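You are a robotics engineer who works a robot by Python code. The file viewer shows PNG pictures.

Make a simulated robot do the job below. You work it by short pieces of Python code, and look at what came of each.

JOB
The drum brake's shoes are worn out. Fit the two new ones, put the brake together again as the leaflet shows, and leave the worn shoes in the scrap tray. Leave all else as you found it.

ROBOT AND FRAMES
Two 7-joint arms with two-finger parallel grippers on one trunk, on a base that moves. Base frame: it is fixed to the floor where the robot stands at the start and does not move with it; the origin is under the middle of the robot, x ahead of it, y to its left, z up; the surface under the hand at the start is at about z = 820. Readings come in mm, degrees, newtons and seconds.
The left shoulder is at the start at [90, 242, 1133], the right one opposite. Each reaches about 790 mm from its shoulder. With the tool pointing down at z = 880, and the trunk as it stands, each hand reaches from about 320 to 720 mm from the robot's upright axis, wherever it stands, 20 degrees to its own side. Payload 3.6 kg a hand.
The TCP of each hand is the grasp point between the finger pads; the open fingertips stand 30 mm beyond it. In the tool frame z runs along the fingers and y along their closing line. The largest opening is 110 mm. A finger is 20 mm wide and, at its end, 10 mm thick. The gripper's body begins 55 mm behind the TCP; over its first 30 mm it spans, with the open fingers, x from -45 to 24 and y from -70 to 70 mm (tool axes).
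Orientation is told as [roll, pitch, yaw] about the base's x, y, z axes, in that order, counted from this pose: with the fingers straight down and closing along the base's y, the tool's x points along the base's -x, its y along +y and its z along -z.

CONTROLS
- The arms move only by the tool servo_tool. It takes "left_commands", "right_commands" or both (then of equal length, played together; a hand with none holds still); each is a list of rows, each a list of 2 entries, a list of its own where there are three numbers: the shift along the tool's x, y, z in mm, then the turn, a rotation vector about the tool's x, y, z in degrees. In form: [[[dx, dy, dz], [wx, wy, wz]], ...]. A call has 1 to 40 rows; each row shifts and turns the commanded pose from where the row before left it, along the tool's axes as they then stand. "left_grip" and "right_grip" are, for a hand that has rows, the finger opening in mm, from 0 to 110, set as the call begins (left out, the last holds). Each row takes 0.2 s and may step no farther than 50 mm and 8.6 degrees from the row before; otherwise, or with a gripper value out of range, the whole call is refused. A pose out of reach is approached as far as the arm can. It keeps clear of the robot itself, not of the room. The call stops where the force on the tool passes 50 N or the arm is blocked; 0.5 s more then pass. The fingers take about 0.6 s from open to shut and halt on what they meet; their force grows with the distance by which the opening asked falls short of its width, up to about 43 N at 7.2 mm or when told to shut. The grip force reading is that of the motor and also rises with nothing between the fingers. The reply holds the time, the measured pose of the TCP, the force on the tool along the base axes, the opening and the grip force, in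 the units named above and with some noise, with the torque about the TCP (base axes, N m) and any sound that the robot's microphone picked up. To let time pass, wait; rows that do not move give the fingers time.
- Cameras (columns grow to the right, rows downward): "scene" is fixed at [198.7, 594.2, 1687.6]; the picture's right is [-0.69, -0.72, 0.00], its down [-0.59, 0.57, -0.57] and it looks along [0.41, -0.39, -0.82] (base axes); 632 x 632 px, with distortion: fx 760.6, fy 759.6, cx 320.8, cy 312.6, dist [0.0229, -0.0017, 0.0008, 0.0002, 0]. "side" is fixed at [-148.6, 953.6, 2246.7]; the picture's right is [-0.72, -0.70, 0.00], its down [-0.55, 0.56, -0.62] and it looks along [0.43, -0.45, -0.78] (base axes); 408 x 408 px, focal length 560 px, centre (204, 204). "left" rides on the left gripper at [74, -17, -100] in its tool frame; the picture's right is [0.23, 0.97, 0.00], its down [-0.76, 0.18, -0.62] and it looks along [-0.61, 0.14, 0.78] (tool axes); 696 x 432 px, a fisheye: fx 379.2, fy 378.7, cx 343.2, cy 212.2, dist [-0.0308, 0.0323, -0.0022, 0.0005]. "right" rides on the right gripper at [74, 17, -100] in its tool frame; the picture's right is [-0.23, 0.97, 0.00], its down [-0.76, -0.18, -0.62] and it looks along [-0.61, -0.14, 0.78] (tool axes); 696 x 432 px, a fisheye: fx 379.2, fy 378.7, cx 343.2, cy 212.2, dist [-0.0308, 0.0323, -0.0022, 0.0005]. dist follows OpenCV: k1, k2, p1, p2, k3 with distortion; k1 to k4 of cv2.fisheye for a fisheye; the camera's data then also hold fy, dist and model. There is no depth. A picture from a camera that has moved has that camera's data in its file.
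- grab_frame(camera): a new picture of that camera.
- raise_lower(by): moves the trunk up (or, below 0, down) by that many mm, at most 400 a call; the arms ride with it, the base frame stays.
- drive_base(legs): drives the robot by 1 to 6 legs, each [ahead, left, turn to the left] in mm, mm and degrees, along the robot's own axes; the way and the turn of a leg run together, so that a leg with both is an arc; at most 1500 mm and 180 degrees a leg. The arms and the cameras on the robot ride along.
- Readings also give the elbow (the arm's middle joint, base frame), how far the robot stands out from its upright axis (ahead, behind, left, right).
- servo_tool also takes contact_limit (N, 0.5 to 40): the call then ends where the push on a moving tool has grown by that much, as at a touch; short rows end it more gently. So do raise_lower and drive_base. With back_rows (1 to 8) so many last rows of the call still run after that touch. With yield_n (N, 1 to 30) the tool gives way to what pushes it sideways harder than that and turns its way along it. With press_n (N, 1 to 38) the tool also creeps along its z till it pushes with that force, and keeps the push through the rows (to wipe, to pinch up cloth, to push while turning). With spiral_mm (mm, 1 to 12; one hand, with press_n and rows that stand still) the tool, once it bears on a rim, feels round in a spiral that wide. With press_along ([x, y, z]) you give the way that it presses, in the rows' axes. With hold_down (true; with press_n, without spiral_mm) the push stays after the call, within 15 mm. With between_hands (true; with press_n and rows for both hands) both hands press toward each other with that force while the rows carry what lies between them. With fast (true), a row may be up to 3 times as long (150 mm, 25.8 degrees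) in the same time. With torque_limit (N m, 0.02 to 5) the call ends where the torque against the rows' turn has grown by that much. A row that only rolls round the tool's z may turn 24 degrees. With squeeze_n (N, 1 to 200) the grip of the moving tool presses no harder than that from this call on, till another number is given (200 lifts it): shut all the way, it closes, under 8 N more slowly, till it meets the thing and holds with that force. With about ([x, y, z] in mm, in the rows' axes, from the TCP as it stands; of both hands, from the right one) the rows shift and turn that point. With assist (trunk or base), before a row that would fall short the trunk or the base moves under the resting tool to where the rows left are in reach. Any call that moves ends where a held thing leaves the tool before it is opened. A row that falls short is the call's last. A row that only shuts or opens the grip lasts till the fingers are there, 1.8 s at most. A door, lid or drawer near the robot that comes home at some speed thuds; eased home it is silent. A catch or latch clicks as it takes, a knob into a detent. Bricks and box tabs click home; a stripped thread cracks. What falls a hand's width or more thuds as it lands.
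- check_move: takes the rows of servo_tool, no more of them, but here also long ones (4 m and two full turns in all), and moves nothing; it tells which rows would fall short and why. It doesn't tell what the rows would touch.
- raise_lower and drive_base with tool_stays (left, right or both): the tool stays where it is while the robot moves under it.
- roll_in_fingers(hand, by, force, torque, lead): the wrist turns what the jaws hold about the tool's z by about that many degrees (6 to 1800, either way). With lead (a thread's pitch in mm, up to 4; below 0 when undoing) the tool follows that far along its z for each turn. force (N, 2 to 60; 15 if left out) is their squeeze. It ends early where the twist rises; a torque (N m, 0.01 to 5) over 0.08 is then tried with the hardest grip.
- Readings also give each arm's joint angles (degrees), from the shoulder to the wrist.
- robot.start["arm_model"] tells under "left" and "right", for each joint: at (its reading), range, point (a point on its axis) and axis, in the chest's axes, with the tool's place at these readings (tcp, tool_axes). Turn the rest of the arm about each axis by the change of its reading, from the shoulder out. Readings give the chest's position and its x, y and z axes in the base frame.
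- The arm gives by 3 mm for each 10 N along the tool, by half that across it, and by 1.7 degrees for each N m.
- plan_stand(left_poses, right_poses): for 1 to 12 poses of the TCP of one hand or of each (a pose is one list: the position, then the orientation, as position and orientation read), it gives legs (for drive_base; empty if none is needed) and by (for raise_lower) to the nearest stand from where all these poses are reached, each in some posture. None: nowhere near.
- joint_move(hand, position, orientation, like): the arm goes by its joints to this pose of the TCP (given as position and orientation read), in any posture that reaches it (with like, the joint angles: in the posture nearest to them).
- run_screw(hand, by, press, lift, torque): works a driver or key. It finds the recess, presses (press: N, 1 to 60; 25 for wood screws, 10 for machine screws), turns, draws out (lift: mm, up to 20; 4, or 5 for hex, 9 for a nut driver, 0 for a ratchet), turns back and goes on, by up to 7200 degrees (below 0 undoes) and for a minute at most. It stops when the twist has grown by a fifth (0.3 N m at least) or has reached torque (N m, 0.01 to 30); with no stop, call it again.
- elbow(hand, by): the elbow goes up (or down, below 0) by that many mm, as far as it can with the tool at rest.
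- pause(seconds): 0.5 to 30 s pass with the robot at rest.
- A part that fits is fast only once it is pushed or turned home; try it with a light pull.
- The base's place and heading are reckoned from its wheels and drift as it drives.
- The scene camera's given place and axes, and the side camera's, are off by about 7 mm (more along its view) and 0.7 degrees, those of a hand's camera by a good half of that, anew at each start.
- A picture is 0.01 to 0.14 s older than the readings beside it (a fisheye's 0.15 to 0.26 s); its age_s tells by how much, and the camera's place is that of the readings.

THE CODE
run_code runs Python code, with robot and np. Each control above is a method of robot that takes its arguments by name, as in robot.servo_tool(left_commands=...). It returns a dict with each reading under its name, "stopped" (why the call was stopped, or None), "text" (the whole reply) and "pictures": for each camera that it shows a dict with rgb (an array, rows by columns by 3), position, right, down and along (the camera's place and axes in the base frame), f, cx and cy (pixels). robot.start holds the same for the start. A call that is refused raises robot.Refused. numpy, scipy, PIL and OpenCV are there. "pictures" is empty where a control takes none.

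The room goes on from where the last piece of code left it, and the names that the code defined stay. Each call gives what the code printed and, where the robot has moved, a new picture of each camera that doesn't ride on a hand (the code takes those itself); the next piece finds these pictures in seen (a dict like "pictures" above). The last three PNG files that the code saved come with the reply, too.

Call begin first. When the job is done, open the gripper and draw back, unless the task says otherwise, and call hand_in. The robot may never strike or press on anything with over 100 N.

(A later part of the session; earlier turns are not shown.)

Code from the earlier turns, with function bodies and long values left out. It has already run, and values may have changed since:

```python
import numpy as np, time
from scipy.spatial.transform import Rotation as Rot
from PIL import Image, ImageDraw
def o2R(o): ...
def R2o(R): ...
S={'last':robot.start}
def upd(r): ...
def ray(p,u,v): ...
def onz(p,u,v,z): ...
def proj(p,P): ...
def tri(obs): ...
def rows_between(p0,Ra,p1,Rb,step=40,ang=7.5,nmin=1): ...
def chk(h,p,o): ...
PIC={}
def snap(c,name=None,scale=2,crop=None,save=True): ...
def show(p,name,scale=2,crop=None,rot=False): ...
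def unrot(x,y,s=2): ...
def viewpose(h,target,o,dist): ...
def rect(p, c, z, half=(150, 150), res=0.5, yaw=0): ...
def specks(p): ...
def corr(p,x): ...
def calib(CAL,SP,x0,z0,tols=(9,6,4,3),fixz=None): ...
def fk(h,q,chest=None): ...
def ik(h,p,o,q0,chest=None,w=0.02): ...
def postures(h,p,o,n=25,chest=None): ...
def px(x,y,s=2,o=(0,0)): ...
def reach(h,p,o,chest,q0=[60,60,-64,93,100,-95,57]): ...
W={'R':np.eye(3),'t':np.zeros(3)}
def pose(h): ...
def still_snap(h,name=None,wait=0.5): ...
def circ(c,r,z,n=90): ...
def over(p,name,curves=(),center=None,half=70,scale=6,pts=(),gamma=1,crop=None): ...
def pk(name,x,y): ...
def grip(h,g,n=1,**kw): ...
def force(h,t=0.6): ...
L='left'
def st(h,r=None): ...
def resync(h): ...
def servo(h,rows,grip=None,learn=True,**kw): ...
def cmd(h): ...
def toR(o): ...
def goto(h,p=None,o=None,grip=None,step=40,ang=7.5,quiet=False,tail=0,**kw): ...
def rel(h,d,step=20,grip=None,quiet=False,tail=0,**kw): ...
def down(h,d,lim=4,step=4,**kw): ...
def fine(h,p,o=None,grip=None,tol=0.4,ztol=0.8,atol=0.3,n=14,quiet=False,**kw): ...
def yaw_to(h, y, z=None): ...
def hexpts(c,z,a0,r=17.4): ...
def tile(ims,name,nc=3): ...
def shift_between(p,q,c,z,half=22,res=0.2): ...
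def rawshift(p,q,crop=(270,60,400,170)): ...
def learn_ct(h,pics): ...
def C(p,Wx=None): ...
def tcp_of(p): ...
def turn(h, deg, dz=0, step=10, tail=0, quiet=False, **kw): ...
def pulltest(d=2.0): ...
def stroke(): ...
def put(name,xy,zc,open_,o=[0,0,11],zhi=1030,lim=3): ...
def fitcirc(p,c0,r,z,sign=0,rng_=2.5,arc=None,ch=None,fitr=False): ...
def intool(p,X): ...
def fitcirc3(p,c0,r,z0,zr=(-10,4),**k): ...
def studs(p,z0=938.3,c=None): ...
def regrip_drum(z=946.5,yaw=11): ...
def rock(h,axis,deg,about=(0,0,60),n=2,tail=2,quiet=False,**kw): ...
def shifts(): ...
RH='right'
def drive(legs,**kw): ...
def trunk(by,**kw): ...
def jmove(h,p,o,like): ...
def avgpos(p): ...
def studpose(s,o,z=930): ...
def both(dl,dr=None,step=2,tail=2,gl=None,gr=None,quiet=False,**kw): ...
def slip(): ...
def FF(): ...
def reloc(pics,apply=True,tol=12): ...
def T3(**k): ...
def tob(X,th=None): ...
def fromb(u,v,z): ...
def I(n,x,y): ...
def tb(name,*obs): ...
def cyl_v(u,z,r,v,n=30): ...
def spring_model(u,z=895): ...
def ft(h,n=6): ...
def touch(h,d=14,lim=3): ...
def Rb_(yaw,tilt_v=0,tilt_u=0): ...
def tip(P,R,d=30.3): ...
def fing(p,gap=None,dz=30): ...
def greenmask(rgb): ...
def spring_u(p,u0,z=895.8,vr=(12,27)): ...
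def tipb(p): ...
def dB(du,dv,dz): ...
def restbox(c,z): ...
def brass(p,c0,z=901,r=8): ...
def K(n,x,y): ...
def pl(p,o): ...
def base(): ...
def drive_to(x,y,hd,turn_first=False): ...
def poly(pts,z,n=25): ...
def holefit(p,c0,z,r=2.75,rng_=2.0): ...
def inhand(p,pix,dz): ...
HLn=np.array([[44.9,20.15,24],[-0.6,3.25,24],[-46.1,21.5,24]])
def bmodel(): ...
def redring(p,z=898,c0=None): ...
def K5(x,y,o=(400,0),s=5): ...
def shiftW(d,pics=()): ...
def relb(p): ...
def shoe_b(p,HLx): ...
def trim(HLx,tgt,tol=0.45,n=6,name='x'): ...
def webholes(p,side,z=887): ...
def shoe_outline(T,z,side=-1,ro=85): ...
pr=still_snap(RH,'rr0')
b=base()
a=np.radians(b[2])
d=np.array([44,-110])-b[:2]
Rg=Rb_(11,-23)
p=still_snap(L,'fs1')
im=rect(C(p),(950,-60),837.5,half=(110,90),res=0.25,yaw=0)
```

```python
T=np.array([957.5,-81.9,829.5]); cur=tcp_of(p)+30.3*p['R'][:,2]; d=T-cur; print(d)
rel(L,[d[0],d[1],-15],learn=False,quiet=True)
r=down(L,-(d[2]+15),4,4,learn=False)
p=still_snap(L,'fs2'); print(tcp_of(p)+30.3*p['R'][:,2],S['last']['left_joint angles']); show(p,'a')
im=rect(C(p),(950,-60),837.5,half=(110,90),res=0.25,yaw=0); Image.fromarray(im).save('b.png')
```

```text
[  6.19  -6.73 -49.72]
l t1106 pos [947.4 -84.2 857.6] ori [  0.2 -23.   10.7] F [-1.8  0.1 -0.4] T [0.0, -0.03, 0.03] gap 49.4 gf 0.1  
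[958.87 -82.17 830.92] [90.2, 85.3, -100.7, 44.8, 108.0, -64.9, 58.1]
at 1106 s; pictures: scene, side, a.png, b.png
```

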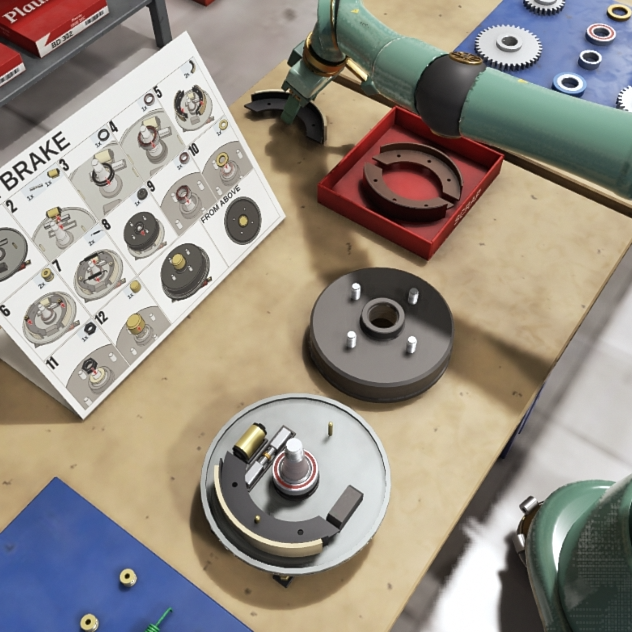

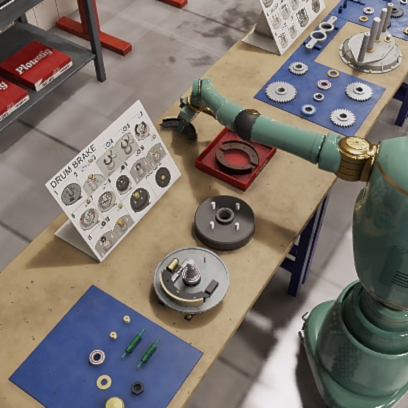

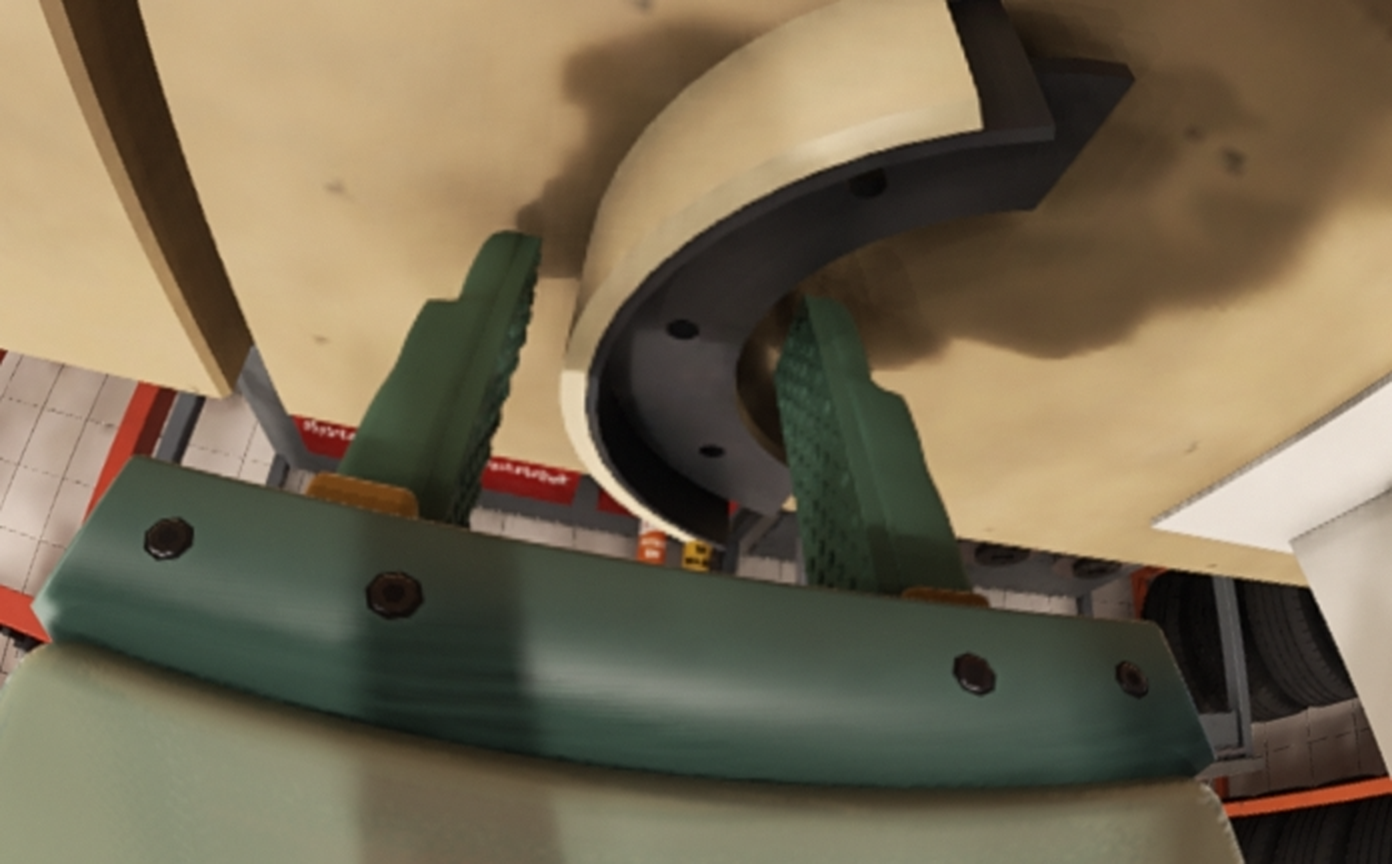

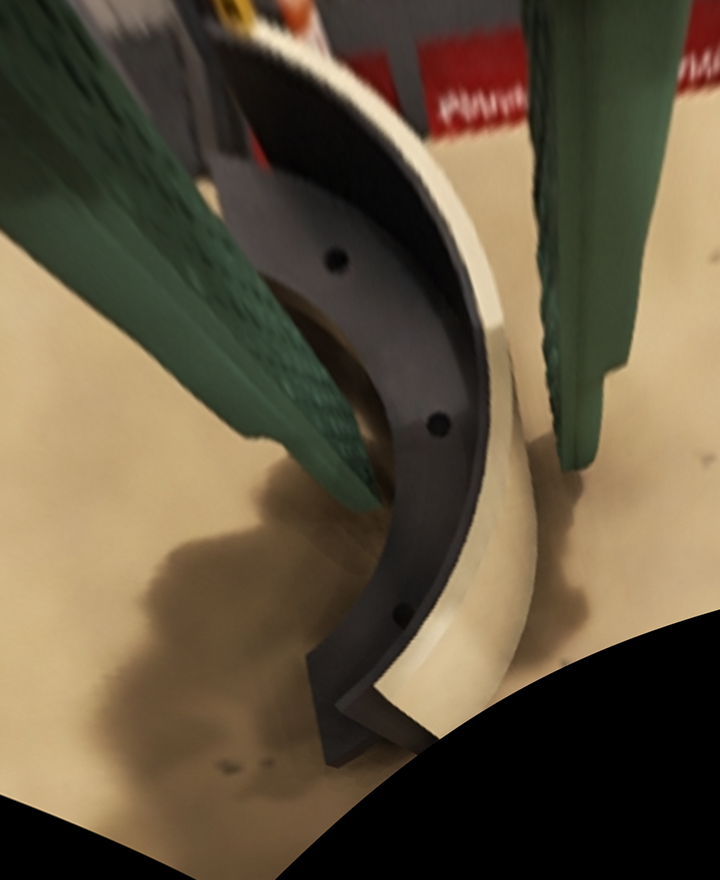

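```python
rel(L,[-1.3,-0.3,-1.5],learn=False,quiet=True,contact_limit=4)
grip(L,38,n=2); grip(L,0,n=5)
p=still_snap(L,'fs3'); print(tcp_of(p))
rel(L,[0,0,30],step=5,learn=False); force(L)
p=still_snap(L,'fs4'); show(p,'a')
```

```text
l t1108 pos [945.2 -84.8 857.2] ori [  0.2 -23.   10.7] Fm [ 0.  -0.2 -0.2] T [-0.03, -0.01, -0.02] gap 37.3 gf 0.1  
l t1109 pos [944.6 -84.4 857. ] ori [  0.1 -22.9  10.8] Fm [ 0.4 -0.3  1.1] T [-0.02, -0.18, 0.0] gap 33.5 gf 43.0  
[944.23 -83.85 856.8 ]
l t1111 pos [946.1 -85.8 885.7] ori [ -0.1 -22.9  10.8] F [ 0.8  0.3 -3.6] T [-0.07, 0.04, -0.02] gap 33.5 gf 42.8  
l t1112 pos [945.5 -83.4 885. ] ori [  0.  -22.8  10.8] Fm [-0.1  0.  -2.7] T [-0.01, 0.0, -0.01] gap 33.5 gf 42.6
at 1112 s; pictures: scene, side, a.png
```

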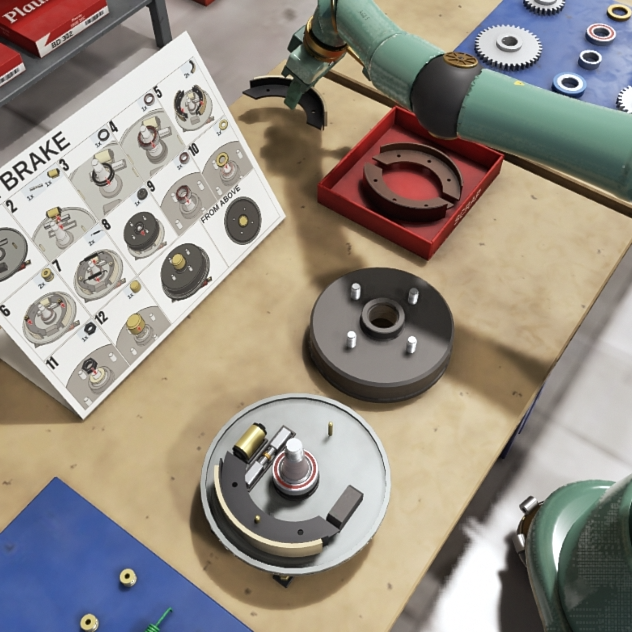

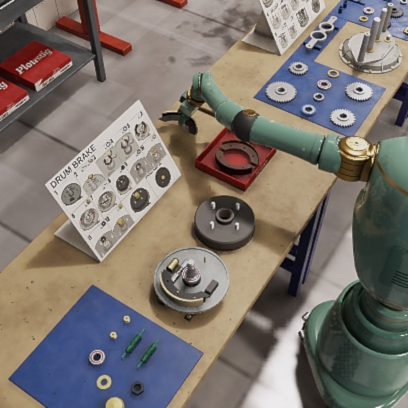

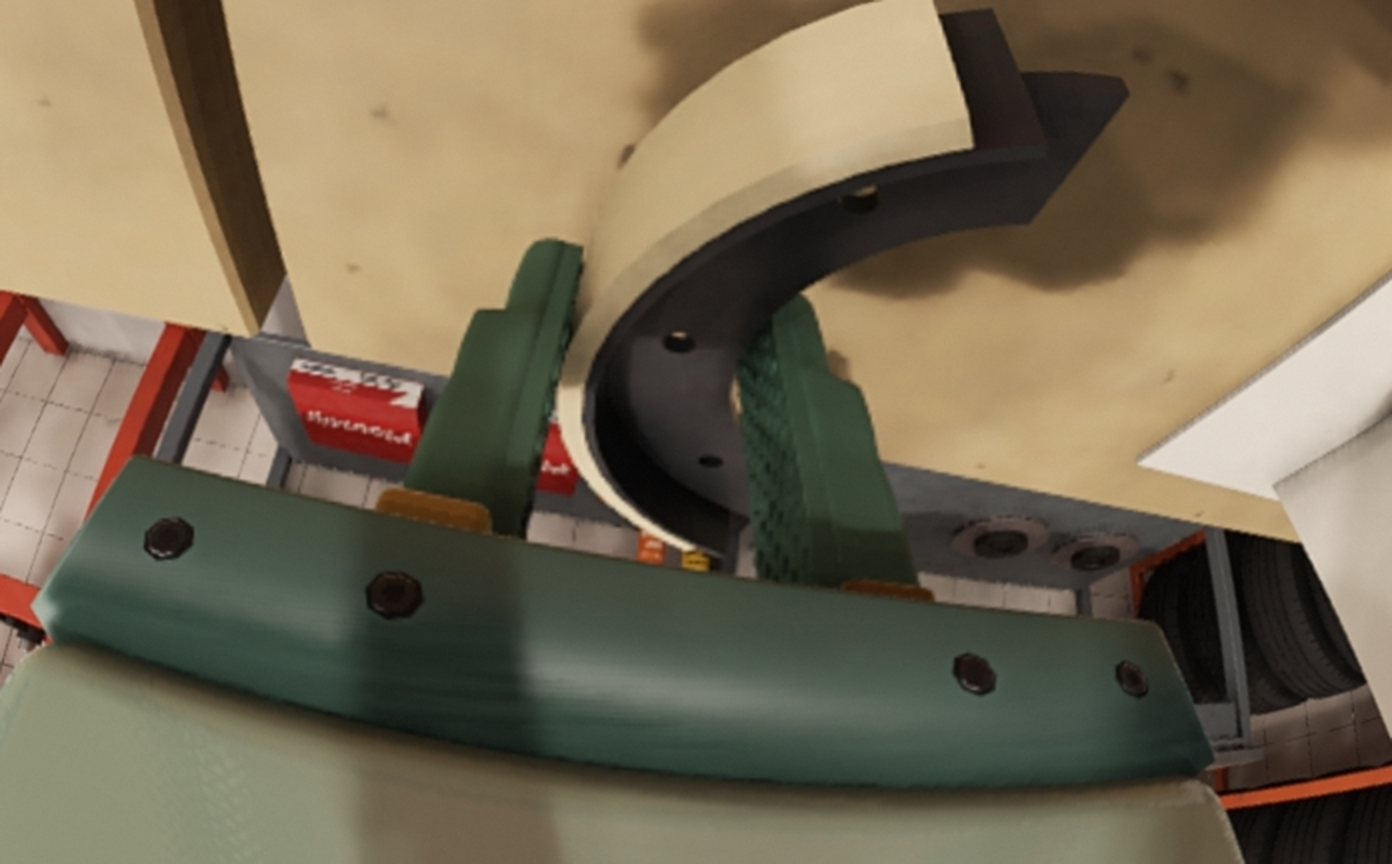

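```python
goto(L,[925,-85,960],step=15,quiet=True); goto(L,[720,-130,1020],step=25)
trunk(70,tool_stays='left')
r=drive([[0,0,25]],tool_stays='left'); print(base()); st(L)
goto(L,[520,-250,1040],Rb_(11,-23)if False else Rot.from_euler('z',-45,degrees=True).as_matrix()@Rb_(11,-22.9),step=25,ang=6)
r=drive_to(25,-107,-4,turn_first=True); st(L); st(RH)
Rs=Rot.from_euler('z',-90,degrees=True).as_matrix()@Rb_(11,-22.9); print(Rs[:,2])
chk(L,[455,-45,857],Rs); print(S['last']['left_joint angles'])
```

```text
l t1116 pos [ 721.8 -129.  1018.1] ori [ -0.1 -22.9  10.8] F [-0.3 -0.3 -2.7] T [-0.03, 0.0, 0.02] gap 33.5 gf 42.7  
trunk None [67.5, -151.3, 1196.7]
drive None [46.5, -104.9, -39.9] [571.0, 324.0, 577.0, 563.0]
[  45.37 -109.33  -40.26]
l t1122 pos [ 719.8 -124.3 1017.9] ori [  0.  -22.8  11.9] F [ 0.5  0.8 -3.2] T [-0.04, 0.03, 0.0] gap 33.5 gf 43.1  
l t1124 pos [ 522.8 -247.2 1038.5] ori [  0.4 -23.  -34.1] F [ 0.3  0.4 -2.6] T [0.02, 0.05, 0.01] gap 33.5 gf 42.8  
base [  45.37 -109.33  -40.26]
drive None [25.5, -103.8, -3.7] [485.0, 300.0, 532.0, 563.0]
base [  24.38 -108.1    -4.06]
l t1127 pos [ 492.2   63.6 1039.3] ori [  0.2 -22.9   2.1] F [ 0.5  0.1 -2.6] T [-0.04, 0.02, 0.01] gap 33.5 gf 43.0  
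r t1127 pos [ 435.4 -420.1 1128.5] ori [-0.1  0.2 26.2] F [-0.1  0.  -0.3] T [0.01, 0.02, -0.02] gap 109.9 gf 0.0  
[ 0.07 -0.38 -0.92]
every row is in reach
[100.1, 52.0, -87.9, 128.7, 105.4, -108.6, 117.6]
at 1127 s; pictures: scene, side
```

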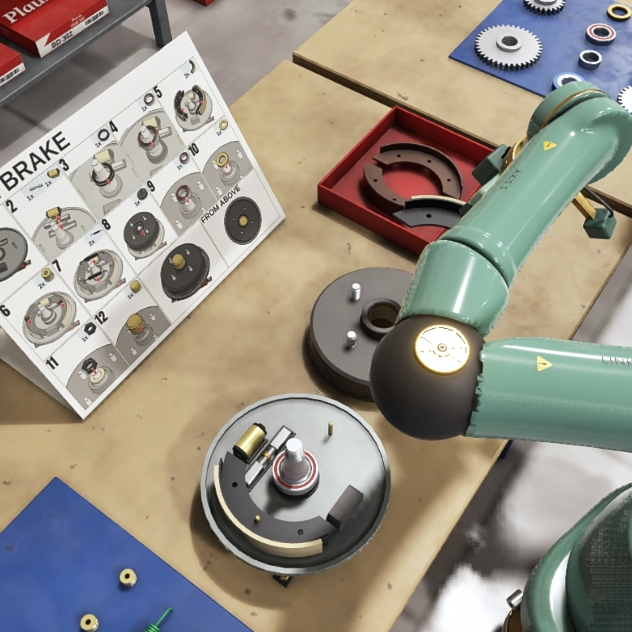

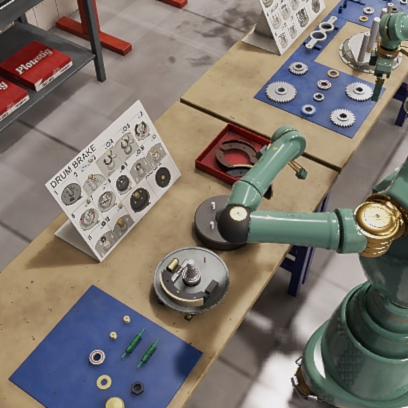

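```python
goto(L,[456,-55,1000],Rs,step=25,ang=6,quiet=True)
goto(L,[456,-55,872],step=20,tail=1)
p=still_snap(L,'fs5'); show(p,'b')
r=down(L,22,3,2); force(L)
if r['stopped']:
    grip(L,50,n=3); resync(L); p=still_snap(L,'fs6'); Tp=tcp_of(p)
    rel(L,[0,0,50],step=8,quiet=True,contact_limit=5)
    goto(L,[Tp[0]+1.8,Tp[1]-9,905],[0,0,-79],step=10,ang=5,tail=1)
    p=still_snap(L,'fs7'); show(p,'a')
```

```text
l t1133 pos [455.8 -54.1 872.6] ori [  0.  -23.1 -78.9] F [-0.2  0.1 -2.5] T [0.02, 0.02, -0.03] gap 33.5 gf 42.6  
l t1136 pos [456.4 -54.6 857.1] ori [  0.1 -23.1 -79. ] F [ 0.   0.5 -3.2] T [0.01, 0.03, -0.01] gap 33.5 gf 42.9 STOP: stopped in row 11 (left hand): the force on the tool changed by as much as was asked; the  
l t1136 pos [457.3 -53.8 856.2] ori [  0.1 -23.1 -78.9] Fm [-0.2  0.  -1.7] T [-0.03, 0.02, 0.01] gap 33.5 gf 43.1  
l t1137 pos [457.4 -53.5 856.2] ori [  0.  -23.1 -78.9] Fm [ 0.2 -0.2 -0.4] T [0.03, 0.02, 0.0] gap 50.5 gf 0.3  
l t1142 pos [457.5 -61.1 903.6] ori [  0.1  -0.1 -78.9] F [0.  0.6 0.5] T [0.01, 0.01, 0.01] gap 50.5 gf 0.0
at 1142 s; pictures: scene, side, b.png, a.png
```

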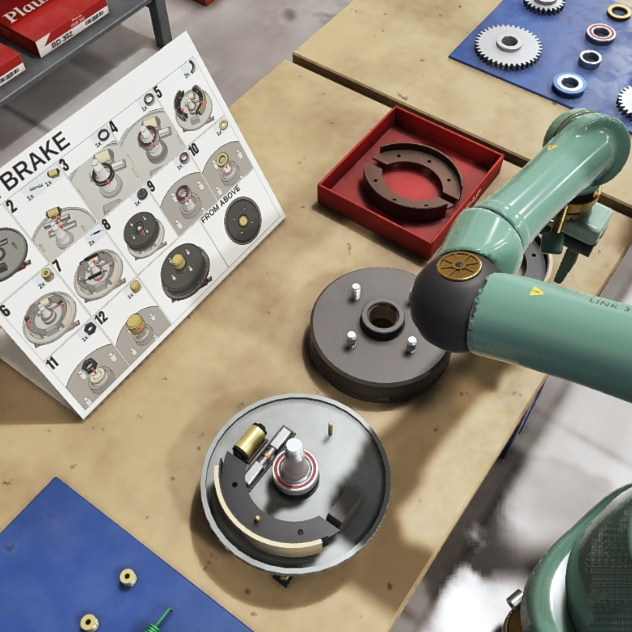

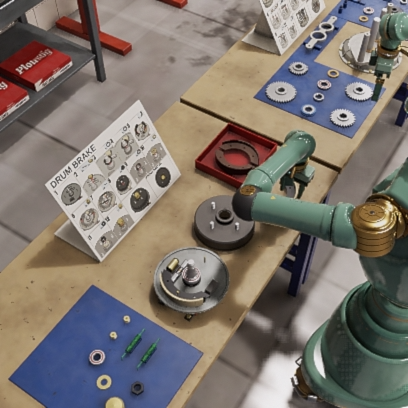

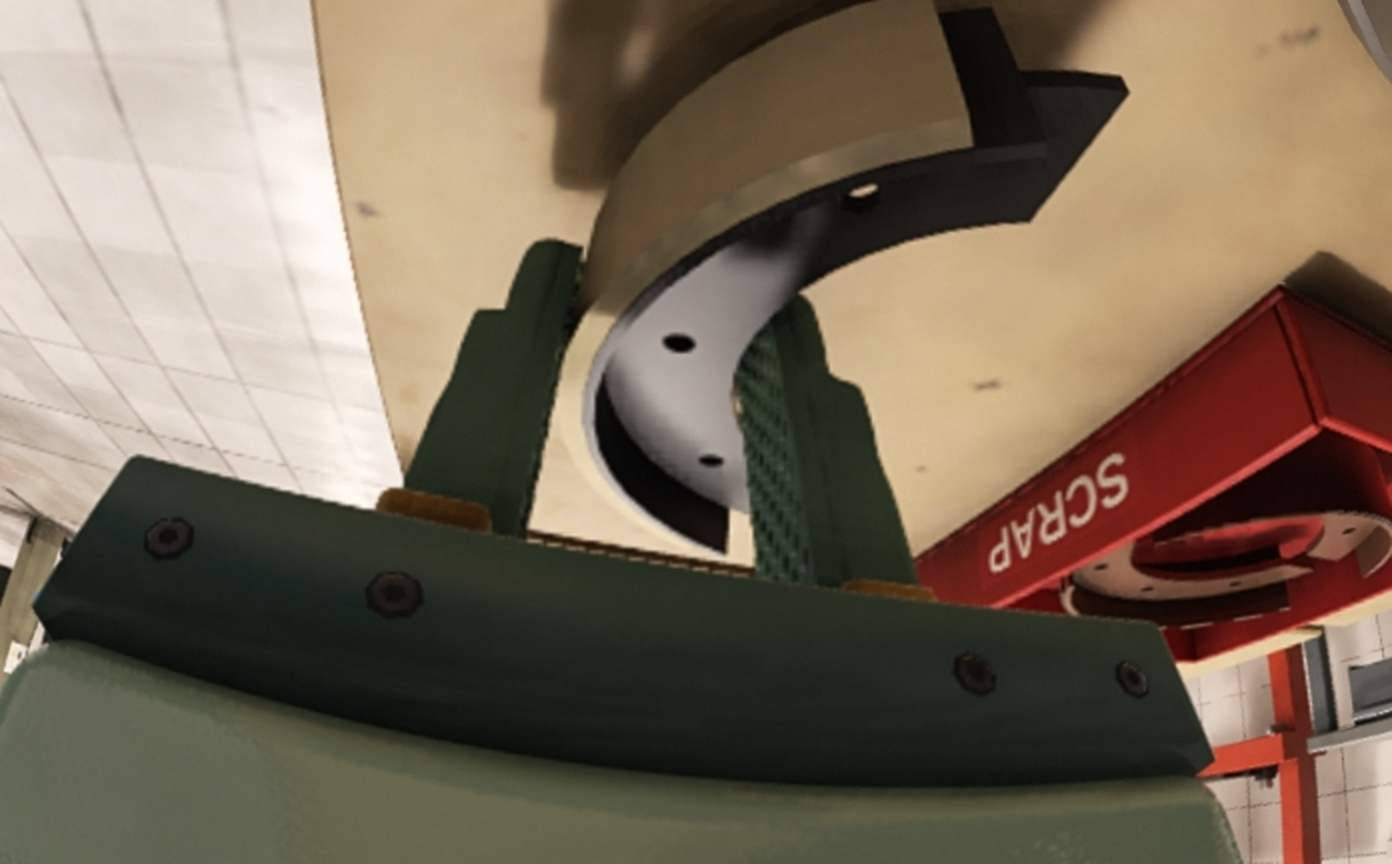

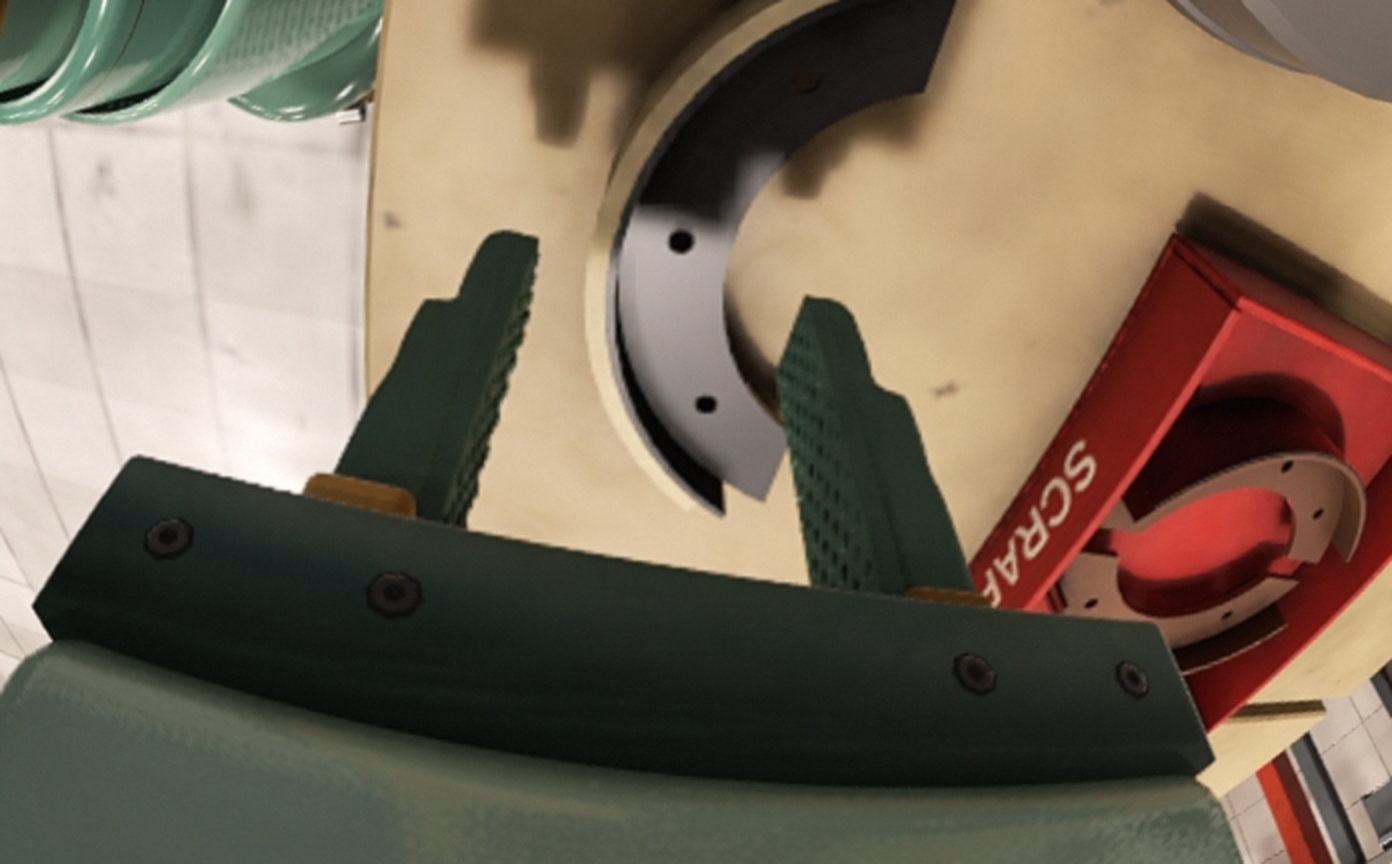

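```python
q=C(p); m=onz(q,681/2-.25,241/2-.25,837.5); T=tcp_of(p); Gp=m-dB(3.3,0,0); d=Gp-T; print(m,T,d)
rel(L,[d[0],d[1],-20],learn=False,quiet=True)
r=down(L,T[2]-20-861,4,4,learn=False)
p=still_snap(L,'fs8'); print(tcp_of(p))
dz=860.8-tcp_of(p)[2]
if abs(dz)>0.8: rel(L,[0,0,dz],learn=False,quiet=True)
grip(L,38,n=2); grip(L,0,n=5)
p=still_snap(L,'fs9'); print(tcp_of(p))
r=rel(L,[0,0,25],step=5,learn=False); force(L)
p=still_snap(L,'fs10')
ims=[]
for n in ('ns6','fs10'):
    pp=PIC[n]; T=tcp_of(pp)
    ims+=[over(pp,None,[circ((T+pp['R']@l)[:2],3.1,(T+pp['R']@l)[2],24)],crop=tuple(int(v) for v in (u-20,w-15,u+20,w+15)),scale=12,gamma=0.6) for l,(u,w) in zip(HLn,[(421,65),(340,165),(354,257)])]
tile(ims,'a')
```

```text
[460.82 -60.82 837.5 ] [457.51 -61.11 903.74] [  0.07  -0.33 -66.24]
l t1145 pos [457.8 -63.6 859.7] ori [  0.1  -0.1 -78.9] F [-0.4 -0.5 -0.4] T [-0.02, 0.01, -0.01] gap 50.5 gf 0.1  
[456.94 -63.34 860.04]
l t1146 pos [457.4 -63.1 859.4] ori [  0.   -0.1 -79. ] Fm [ 0.1 -0.2  0.1] T [-0.03, 0.01, 0.0] gap 38.4 gf 0.1  
l t1147 pos [457.9 -63.2 859.5] ori [ -0.   -0.1 -78.9] Fm [-0.1 -0.1  0. ] T [-0.09, -0.02, -0.01] gap 33.1 gf 43.1  
[457.15 -62.74 859.71]
l t1149 pos [457.7 -61.8 886.1] ori [  0.   -0.1 -79. ] F [-0.2  0.5 -3.1] T [-0.02, 0.03, -0.03] gap 33.1 gf 43.0  
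l t1150 pos [457.8 -61.8 885.8] ori [ -0.   -0.1 -78.9] Fm [-0.   0.5 -2.6] T [0.04, 0.0, -0.01] gap 33.1 gf 42.7
at 1150 s; pictures: scene, side, a.png
```

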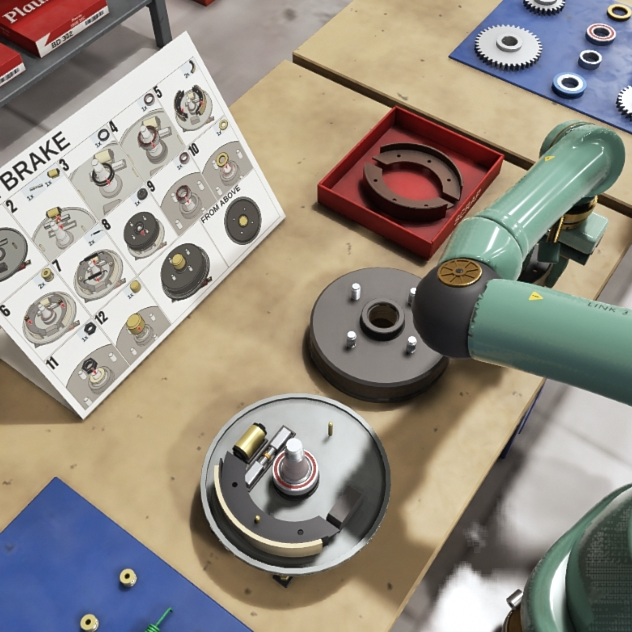

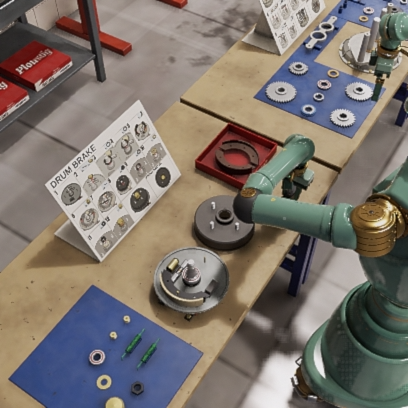

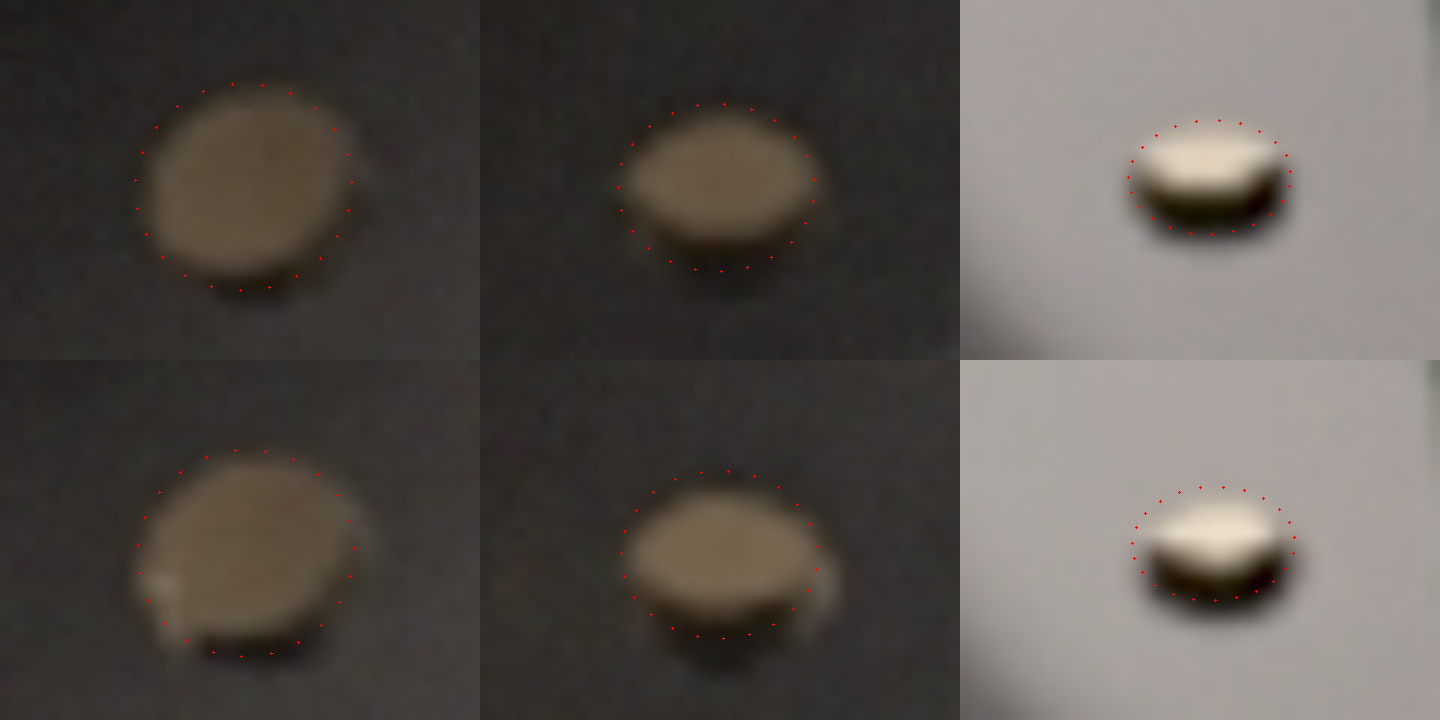

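```python
HL2=np.array([[-46.1,21.65,23],[-0.6,3.3,23],[44.9,20.15,23]])
p0=cmd(L)[0]; goto(L,[p0[0],p0[1],1060],step=25,quiet=True)
r=drive_to(-28,150,0,turn_first=True)
goto(L,fromb(0,-115,1040),[0,0,10.05],step=25,ang=6,quiet=True)
goto(L,fromb(0,-120,985),step=25,tail=1)
p=still_snap(L,'q0'); show(p,'a')
x,m,e=redring(p); print(tob([*x[:2],0]),x[2],m,e)
```

```text
base [  24.48 -108.1    -4.06]
drive None [-30.0, 160.7, 1.2] [489.0, 280.0, 413.0, 562.0]
base [-29.44 156.75   0.84]
l t1160 pos [485.5 265.8 985.8] ori [0.4 0.  9.8] F [-0.4 -0.4 -2.6] T [-0.06, 0.02, -0.01] gap 33.1 gf 43.7  
[0.26 1.76 0.  ] 21.75426734718784 70 0.05
at 1160 s; pictures: scene, side, a.png
```

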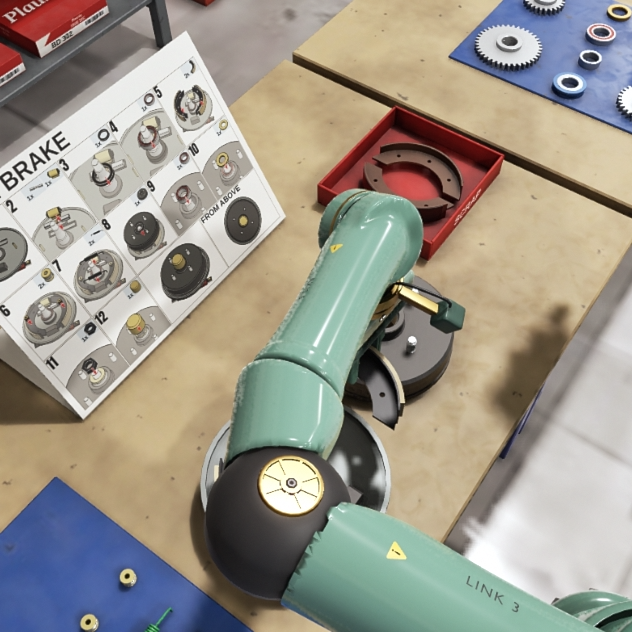

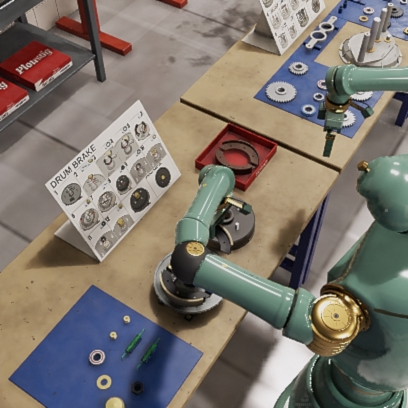

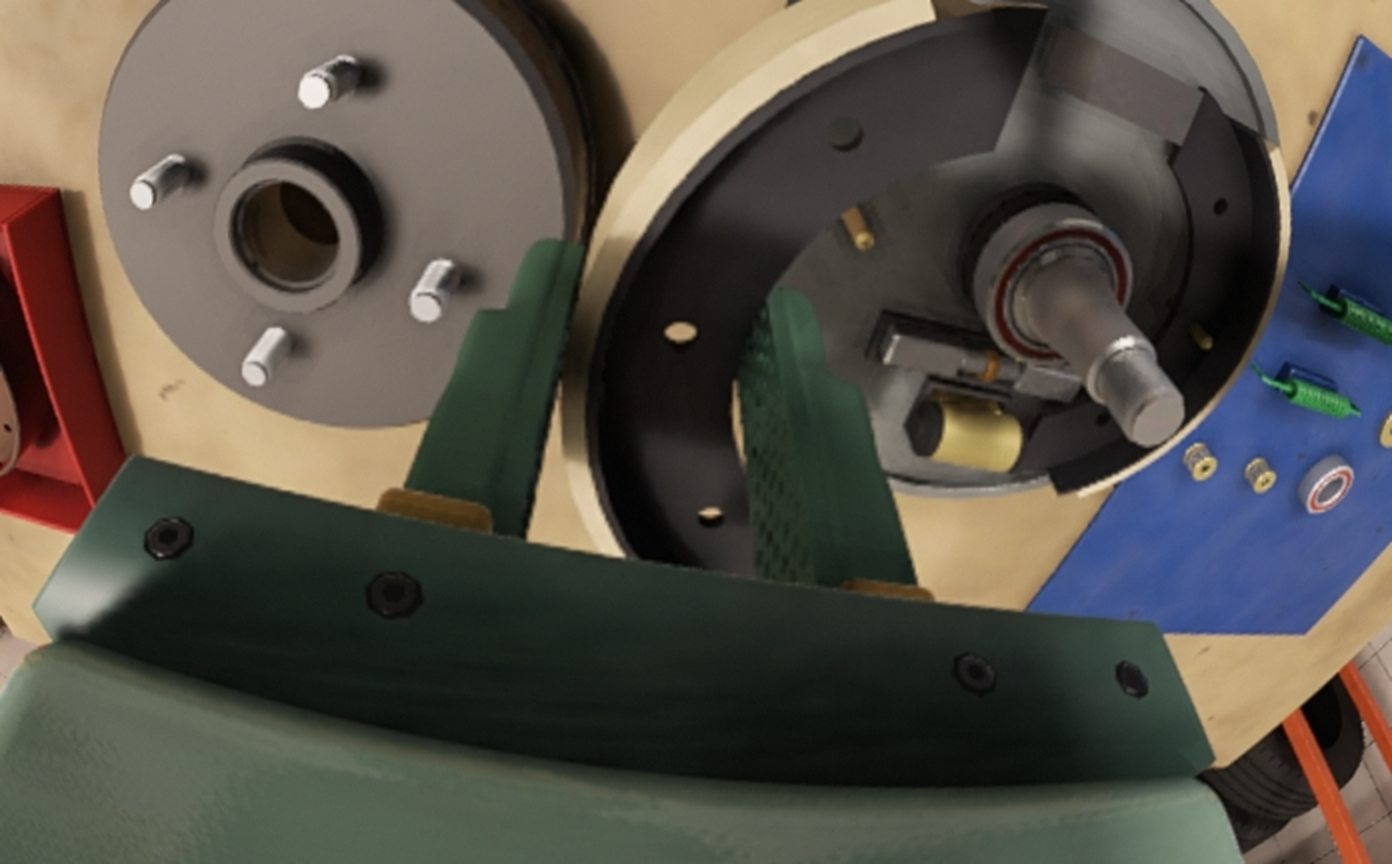

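```python
q=C(p); a=tob(onz(q,864/2-.25,240/2-.25,897.5)); b=tob(onz(q,1206/2-.25,342/2-.25,897.5)); print(a,b,np.degrees(np.arctan2(a[0]-b[0],b[1]-a[1])))
shiftW(-dB(0.5,1.5,0),[p])
goto(L,fromb(-0.6,-71.5,985),step=15,quiet=True)
goto(L,fromb(-0.6,-71.5,948),step=10,tail=1)
p=still_snap(L,'q1'); b,d,m=shoe_b(p,HL2); print(b,d,m)
e=np.array([0,-68.2])-b[1][:2]; rel(L,dB(*(0.7*e),0),learn=False,quiet=True)
r=down(L,20,3,4,learn=False)
p=still_snap(L,'q2'); print(shoe_b(p,HL2)); over(p,'a',crop=(250,0,650,300),scale=3,gamma=0.6)
```

```text
[  0.57 -66.15 897.5 ] [ -0.67  69.88 897.5 ] 0.5219231855872246
l t1163 pos [473.8 312.9 947.4] ori [0.4 0.  9.8] F [ 0.6  0.3 -2.2] T [-0.04, 0.02, -0.02] gap 33.1 gf 43.3  
[[ 46.28 -50.88 925.36]
 [  0.42 -68.3  925.23]
 [-44.73 -50.53 925.35]] [-0.58 -0.98  0.  ] 71
l t1166 pos [471.9 314.6 928.6] ori [0.4 0.  9.8] F [-0.1 -0.6 -1.3] T [-0.04, 0.0, 0.0] gap 33.1 gf 43.2  
(array([[ 45.73, -49.69, 906.46],
       [ -0.14, -67.11, 906.33],
       [-45.29, -49.34, 906.45]]), array([-1.5, -0.4,  0. ]), 70)
at 1166 s; pictures: scene, side, a.png
```

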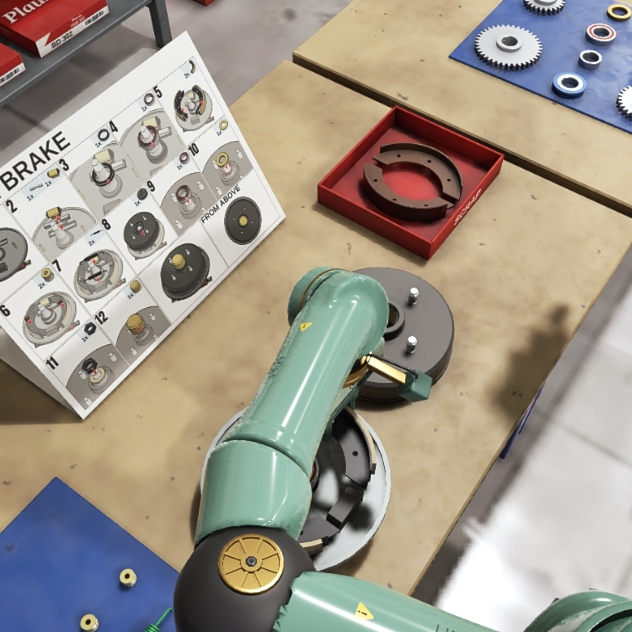

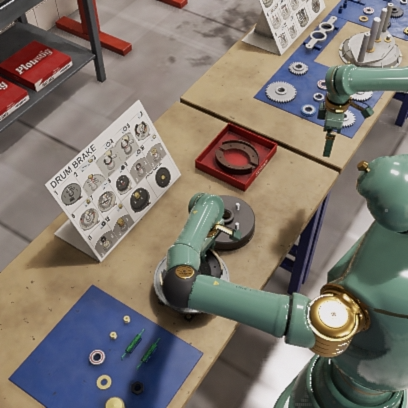

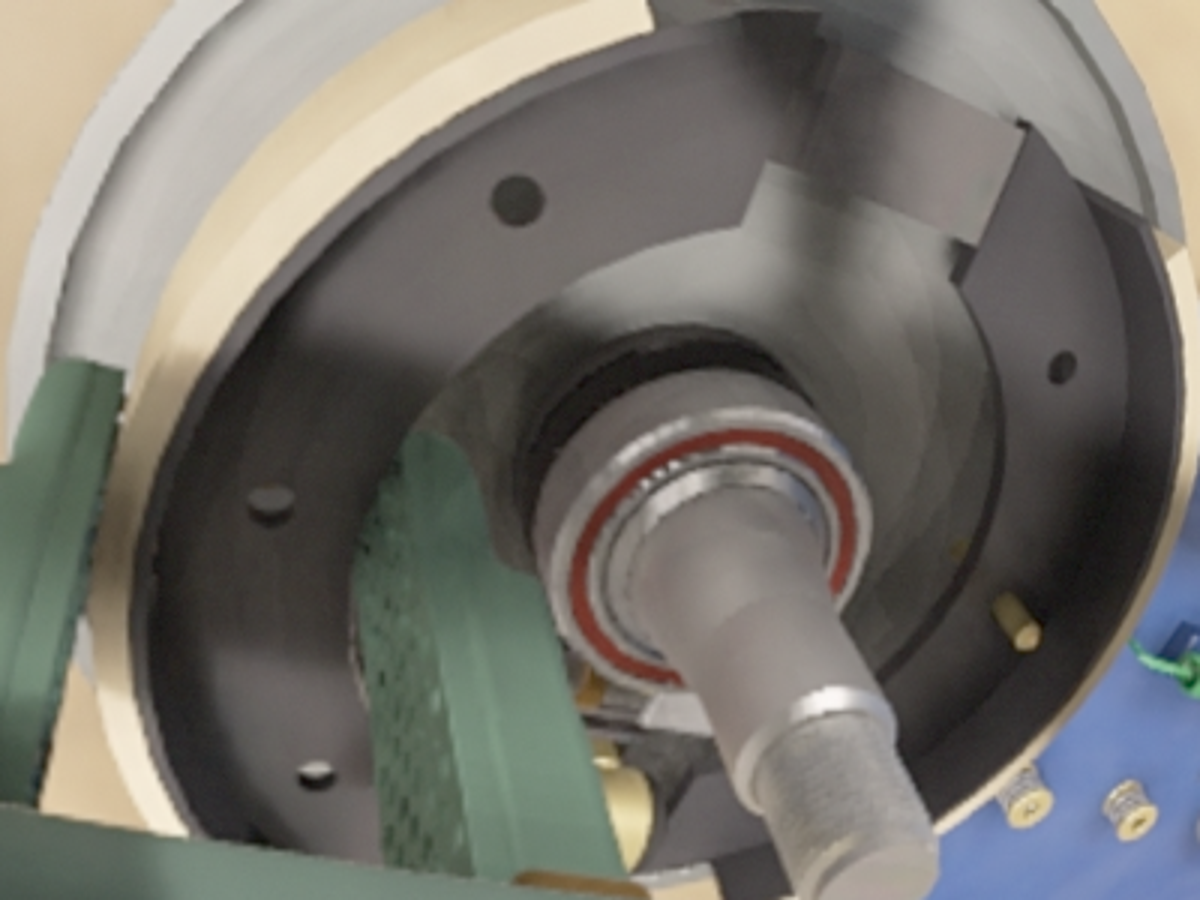

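```python
turn(L,0.55,quiet=True); rel(L,dB(0.5,-0.9,0),learn=False,quiet=True,tail=1)
p=trim(HL2,(0.4,-68.3),tol=0.7,n=3,name='q3')
r=down(L,11,2.5,1.5,learn=False); force(L)
p=still_snap(L,'q4'); print(shoe_b(p,HL2))
over(p,'a',crop=(250,0,650,300),scale=3,gamma=0.6)
```

```text
hole [  0.65 -68.88 905.84] chord 0.38 70
l t1169 pos [471.9 313.2 924.1] ori [ 0.2  0.  10.4] F [-0.1 -0.1 -2.6] T [0.0, 0.04, -0.02] gap 33.1 gf 43.5 STOP: stopped in row 4 (left hand): the force on the tool changed by as much as was asked; the c 
l t1170 pos [471.9 313.3 924.2] ori [ 0.2  0.  10.4] Fm [ 0.2 -0.1 -2.2] T [-0.03, -0.01, 0.0] gap 33.1 gf 43.5  
(array([[ 46.29, -51.42, 901.36],
       [  0.61, -69.32, 901.29],
       [-44.72, -52.02, 901.35]]), array([-1.53,  0.31,  0.  ]), 70)
at 1171 s; pictures: scene, side, a.png
```

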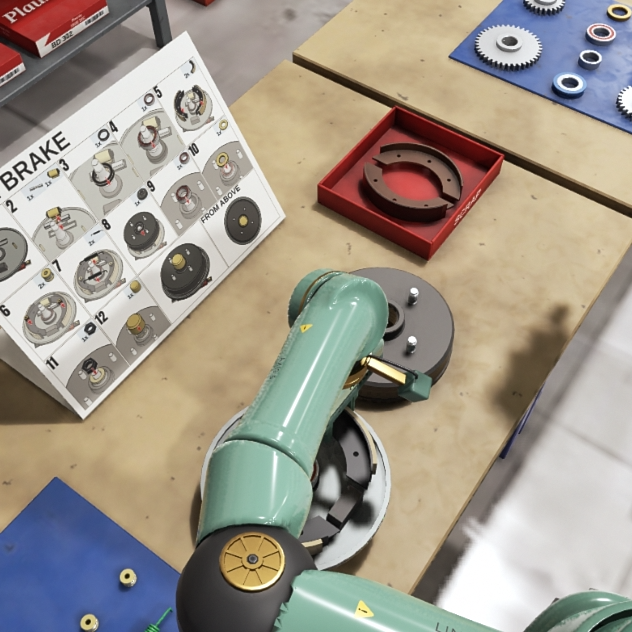

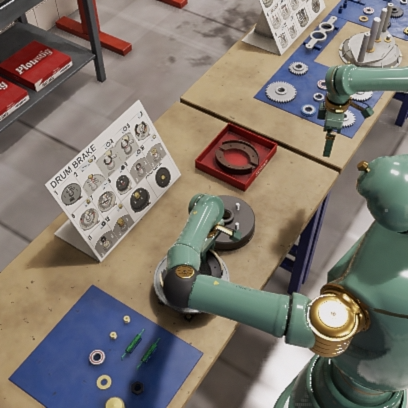

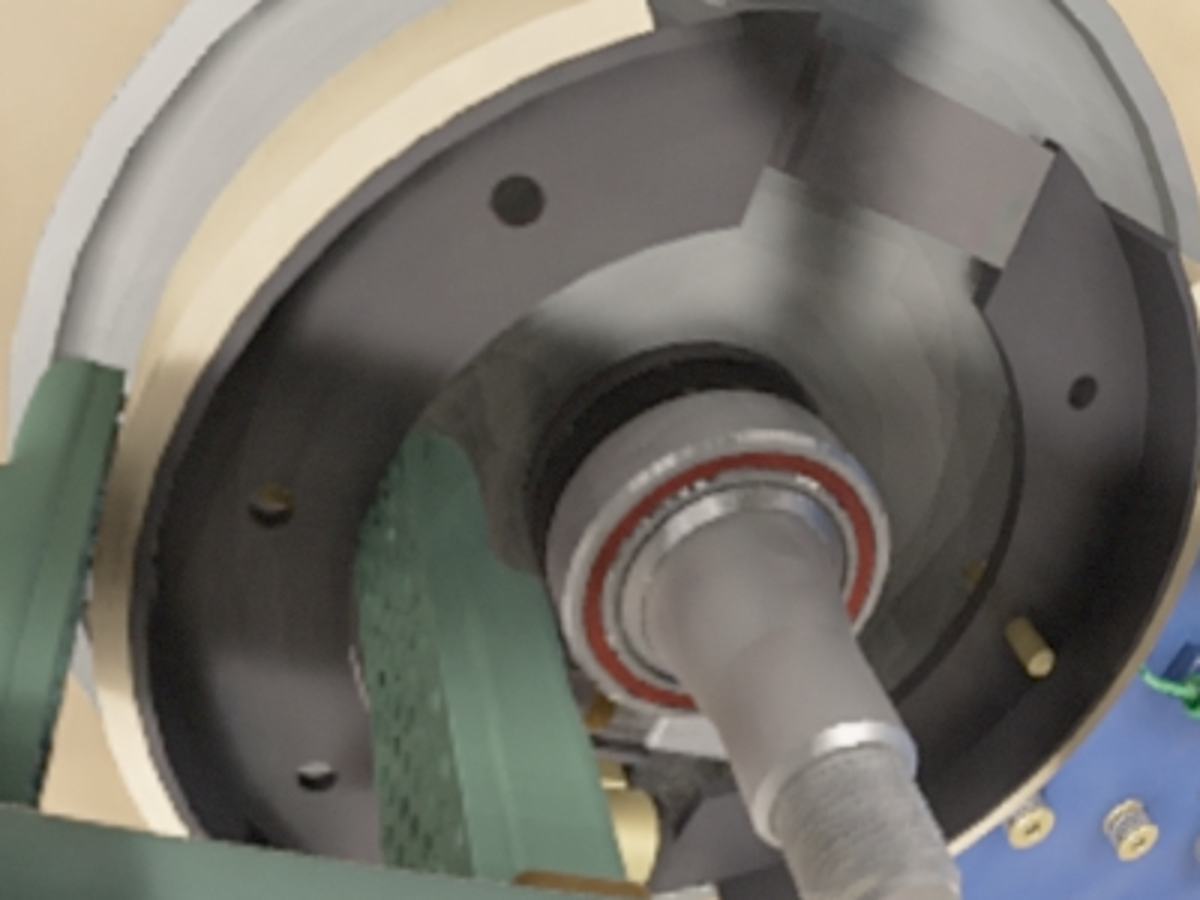

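```python
rel(L,dB(-0.3,1.1,0.5),learn=False,quiet=True,tail=1)
p=still_snap(L,'q5'); print(shoe_b(p,HL2)[0])
r=down(L,8,3.5,1.5,learn=False); force(L)
p=still_snap(L,'q6'); print(shoe_b(p,HL2))
over(p,'a',crop=(250,0,650,300),scale=3,gamma=0.6)
```

```text
[[ 46.44 -50.19 901.81]
 [  0.76 -68.09 901.74]
 [-44.57 -50.79 901.8 ]]
l t1173 pos [471.6 315.4 916.3] ori [ 0.2  0.  10.4] F [ 0.   0.  -2.8] T [-0.02, -0.03, -0.03] gap 33.1 gf 43.7  
l t1174 pos [471.6 315.4 916.4] ori [ 0.1  0.  10.4] Fm [-0.1 -0.2 -2.9] T [-0.02, -0.02, 0.0] gap 33.1 gf 43.1  
(array([[ 45.51, -49.33, 894.2 ],
       [ -0.17, -67.23, 894.17],
       [-45.5 , -49.94, 894.2 ]]), array([-1.35, -0.3 ,  0.  ]), 70)
at 1174 s; pictures: scene, side, a.png
```

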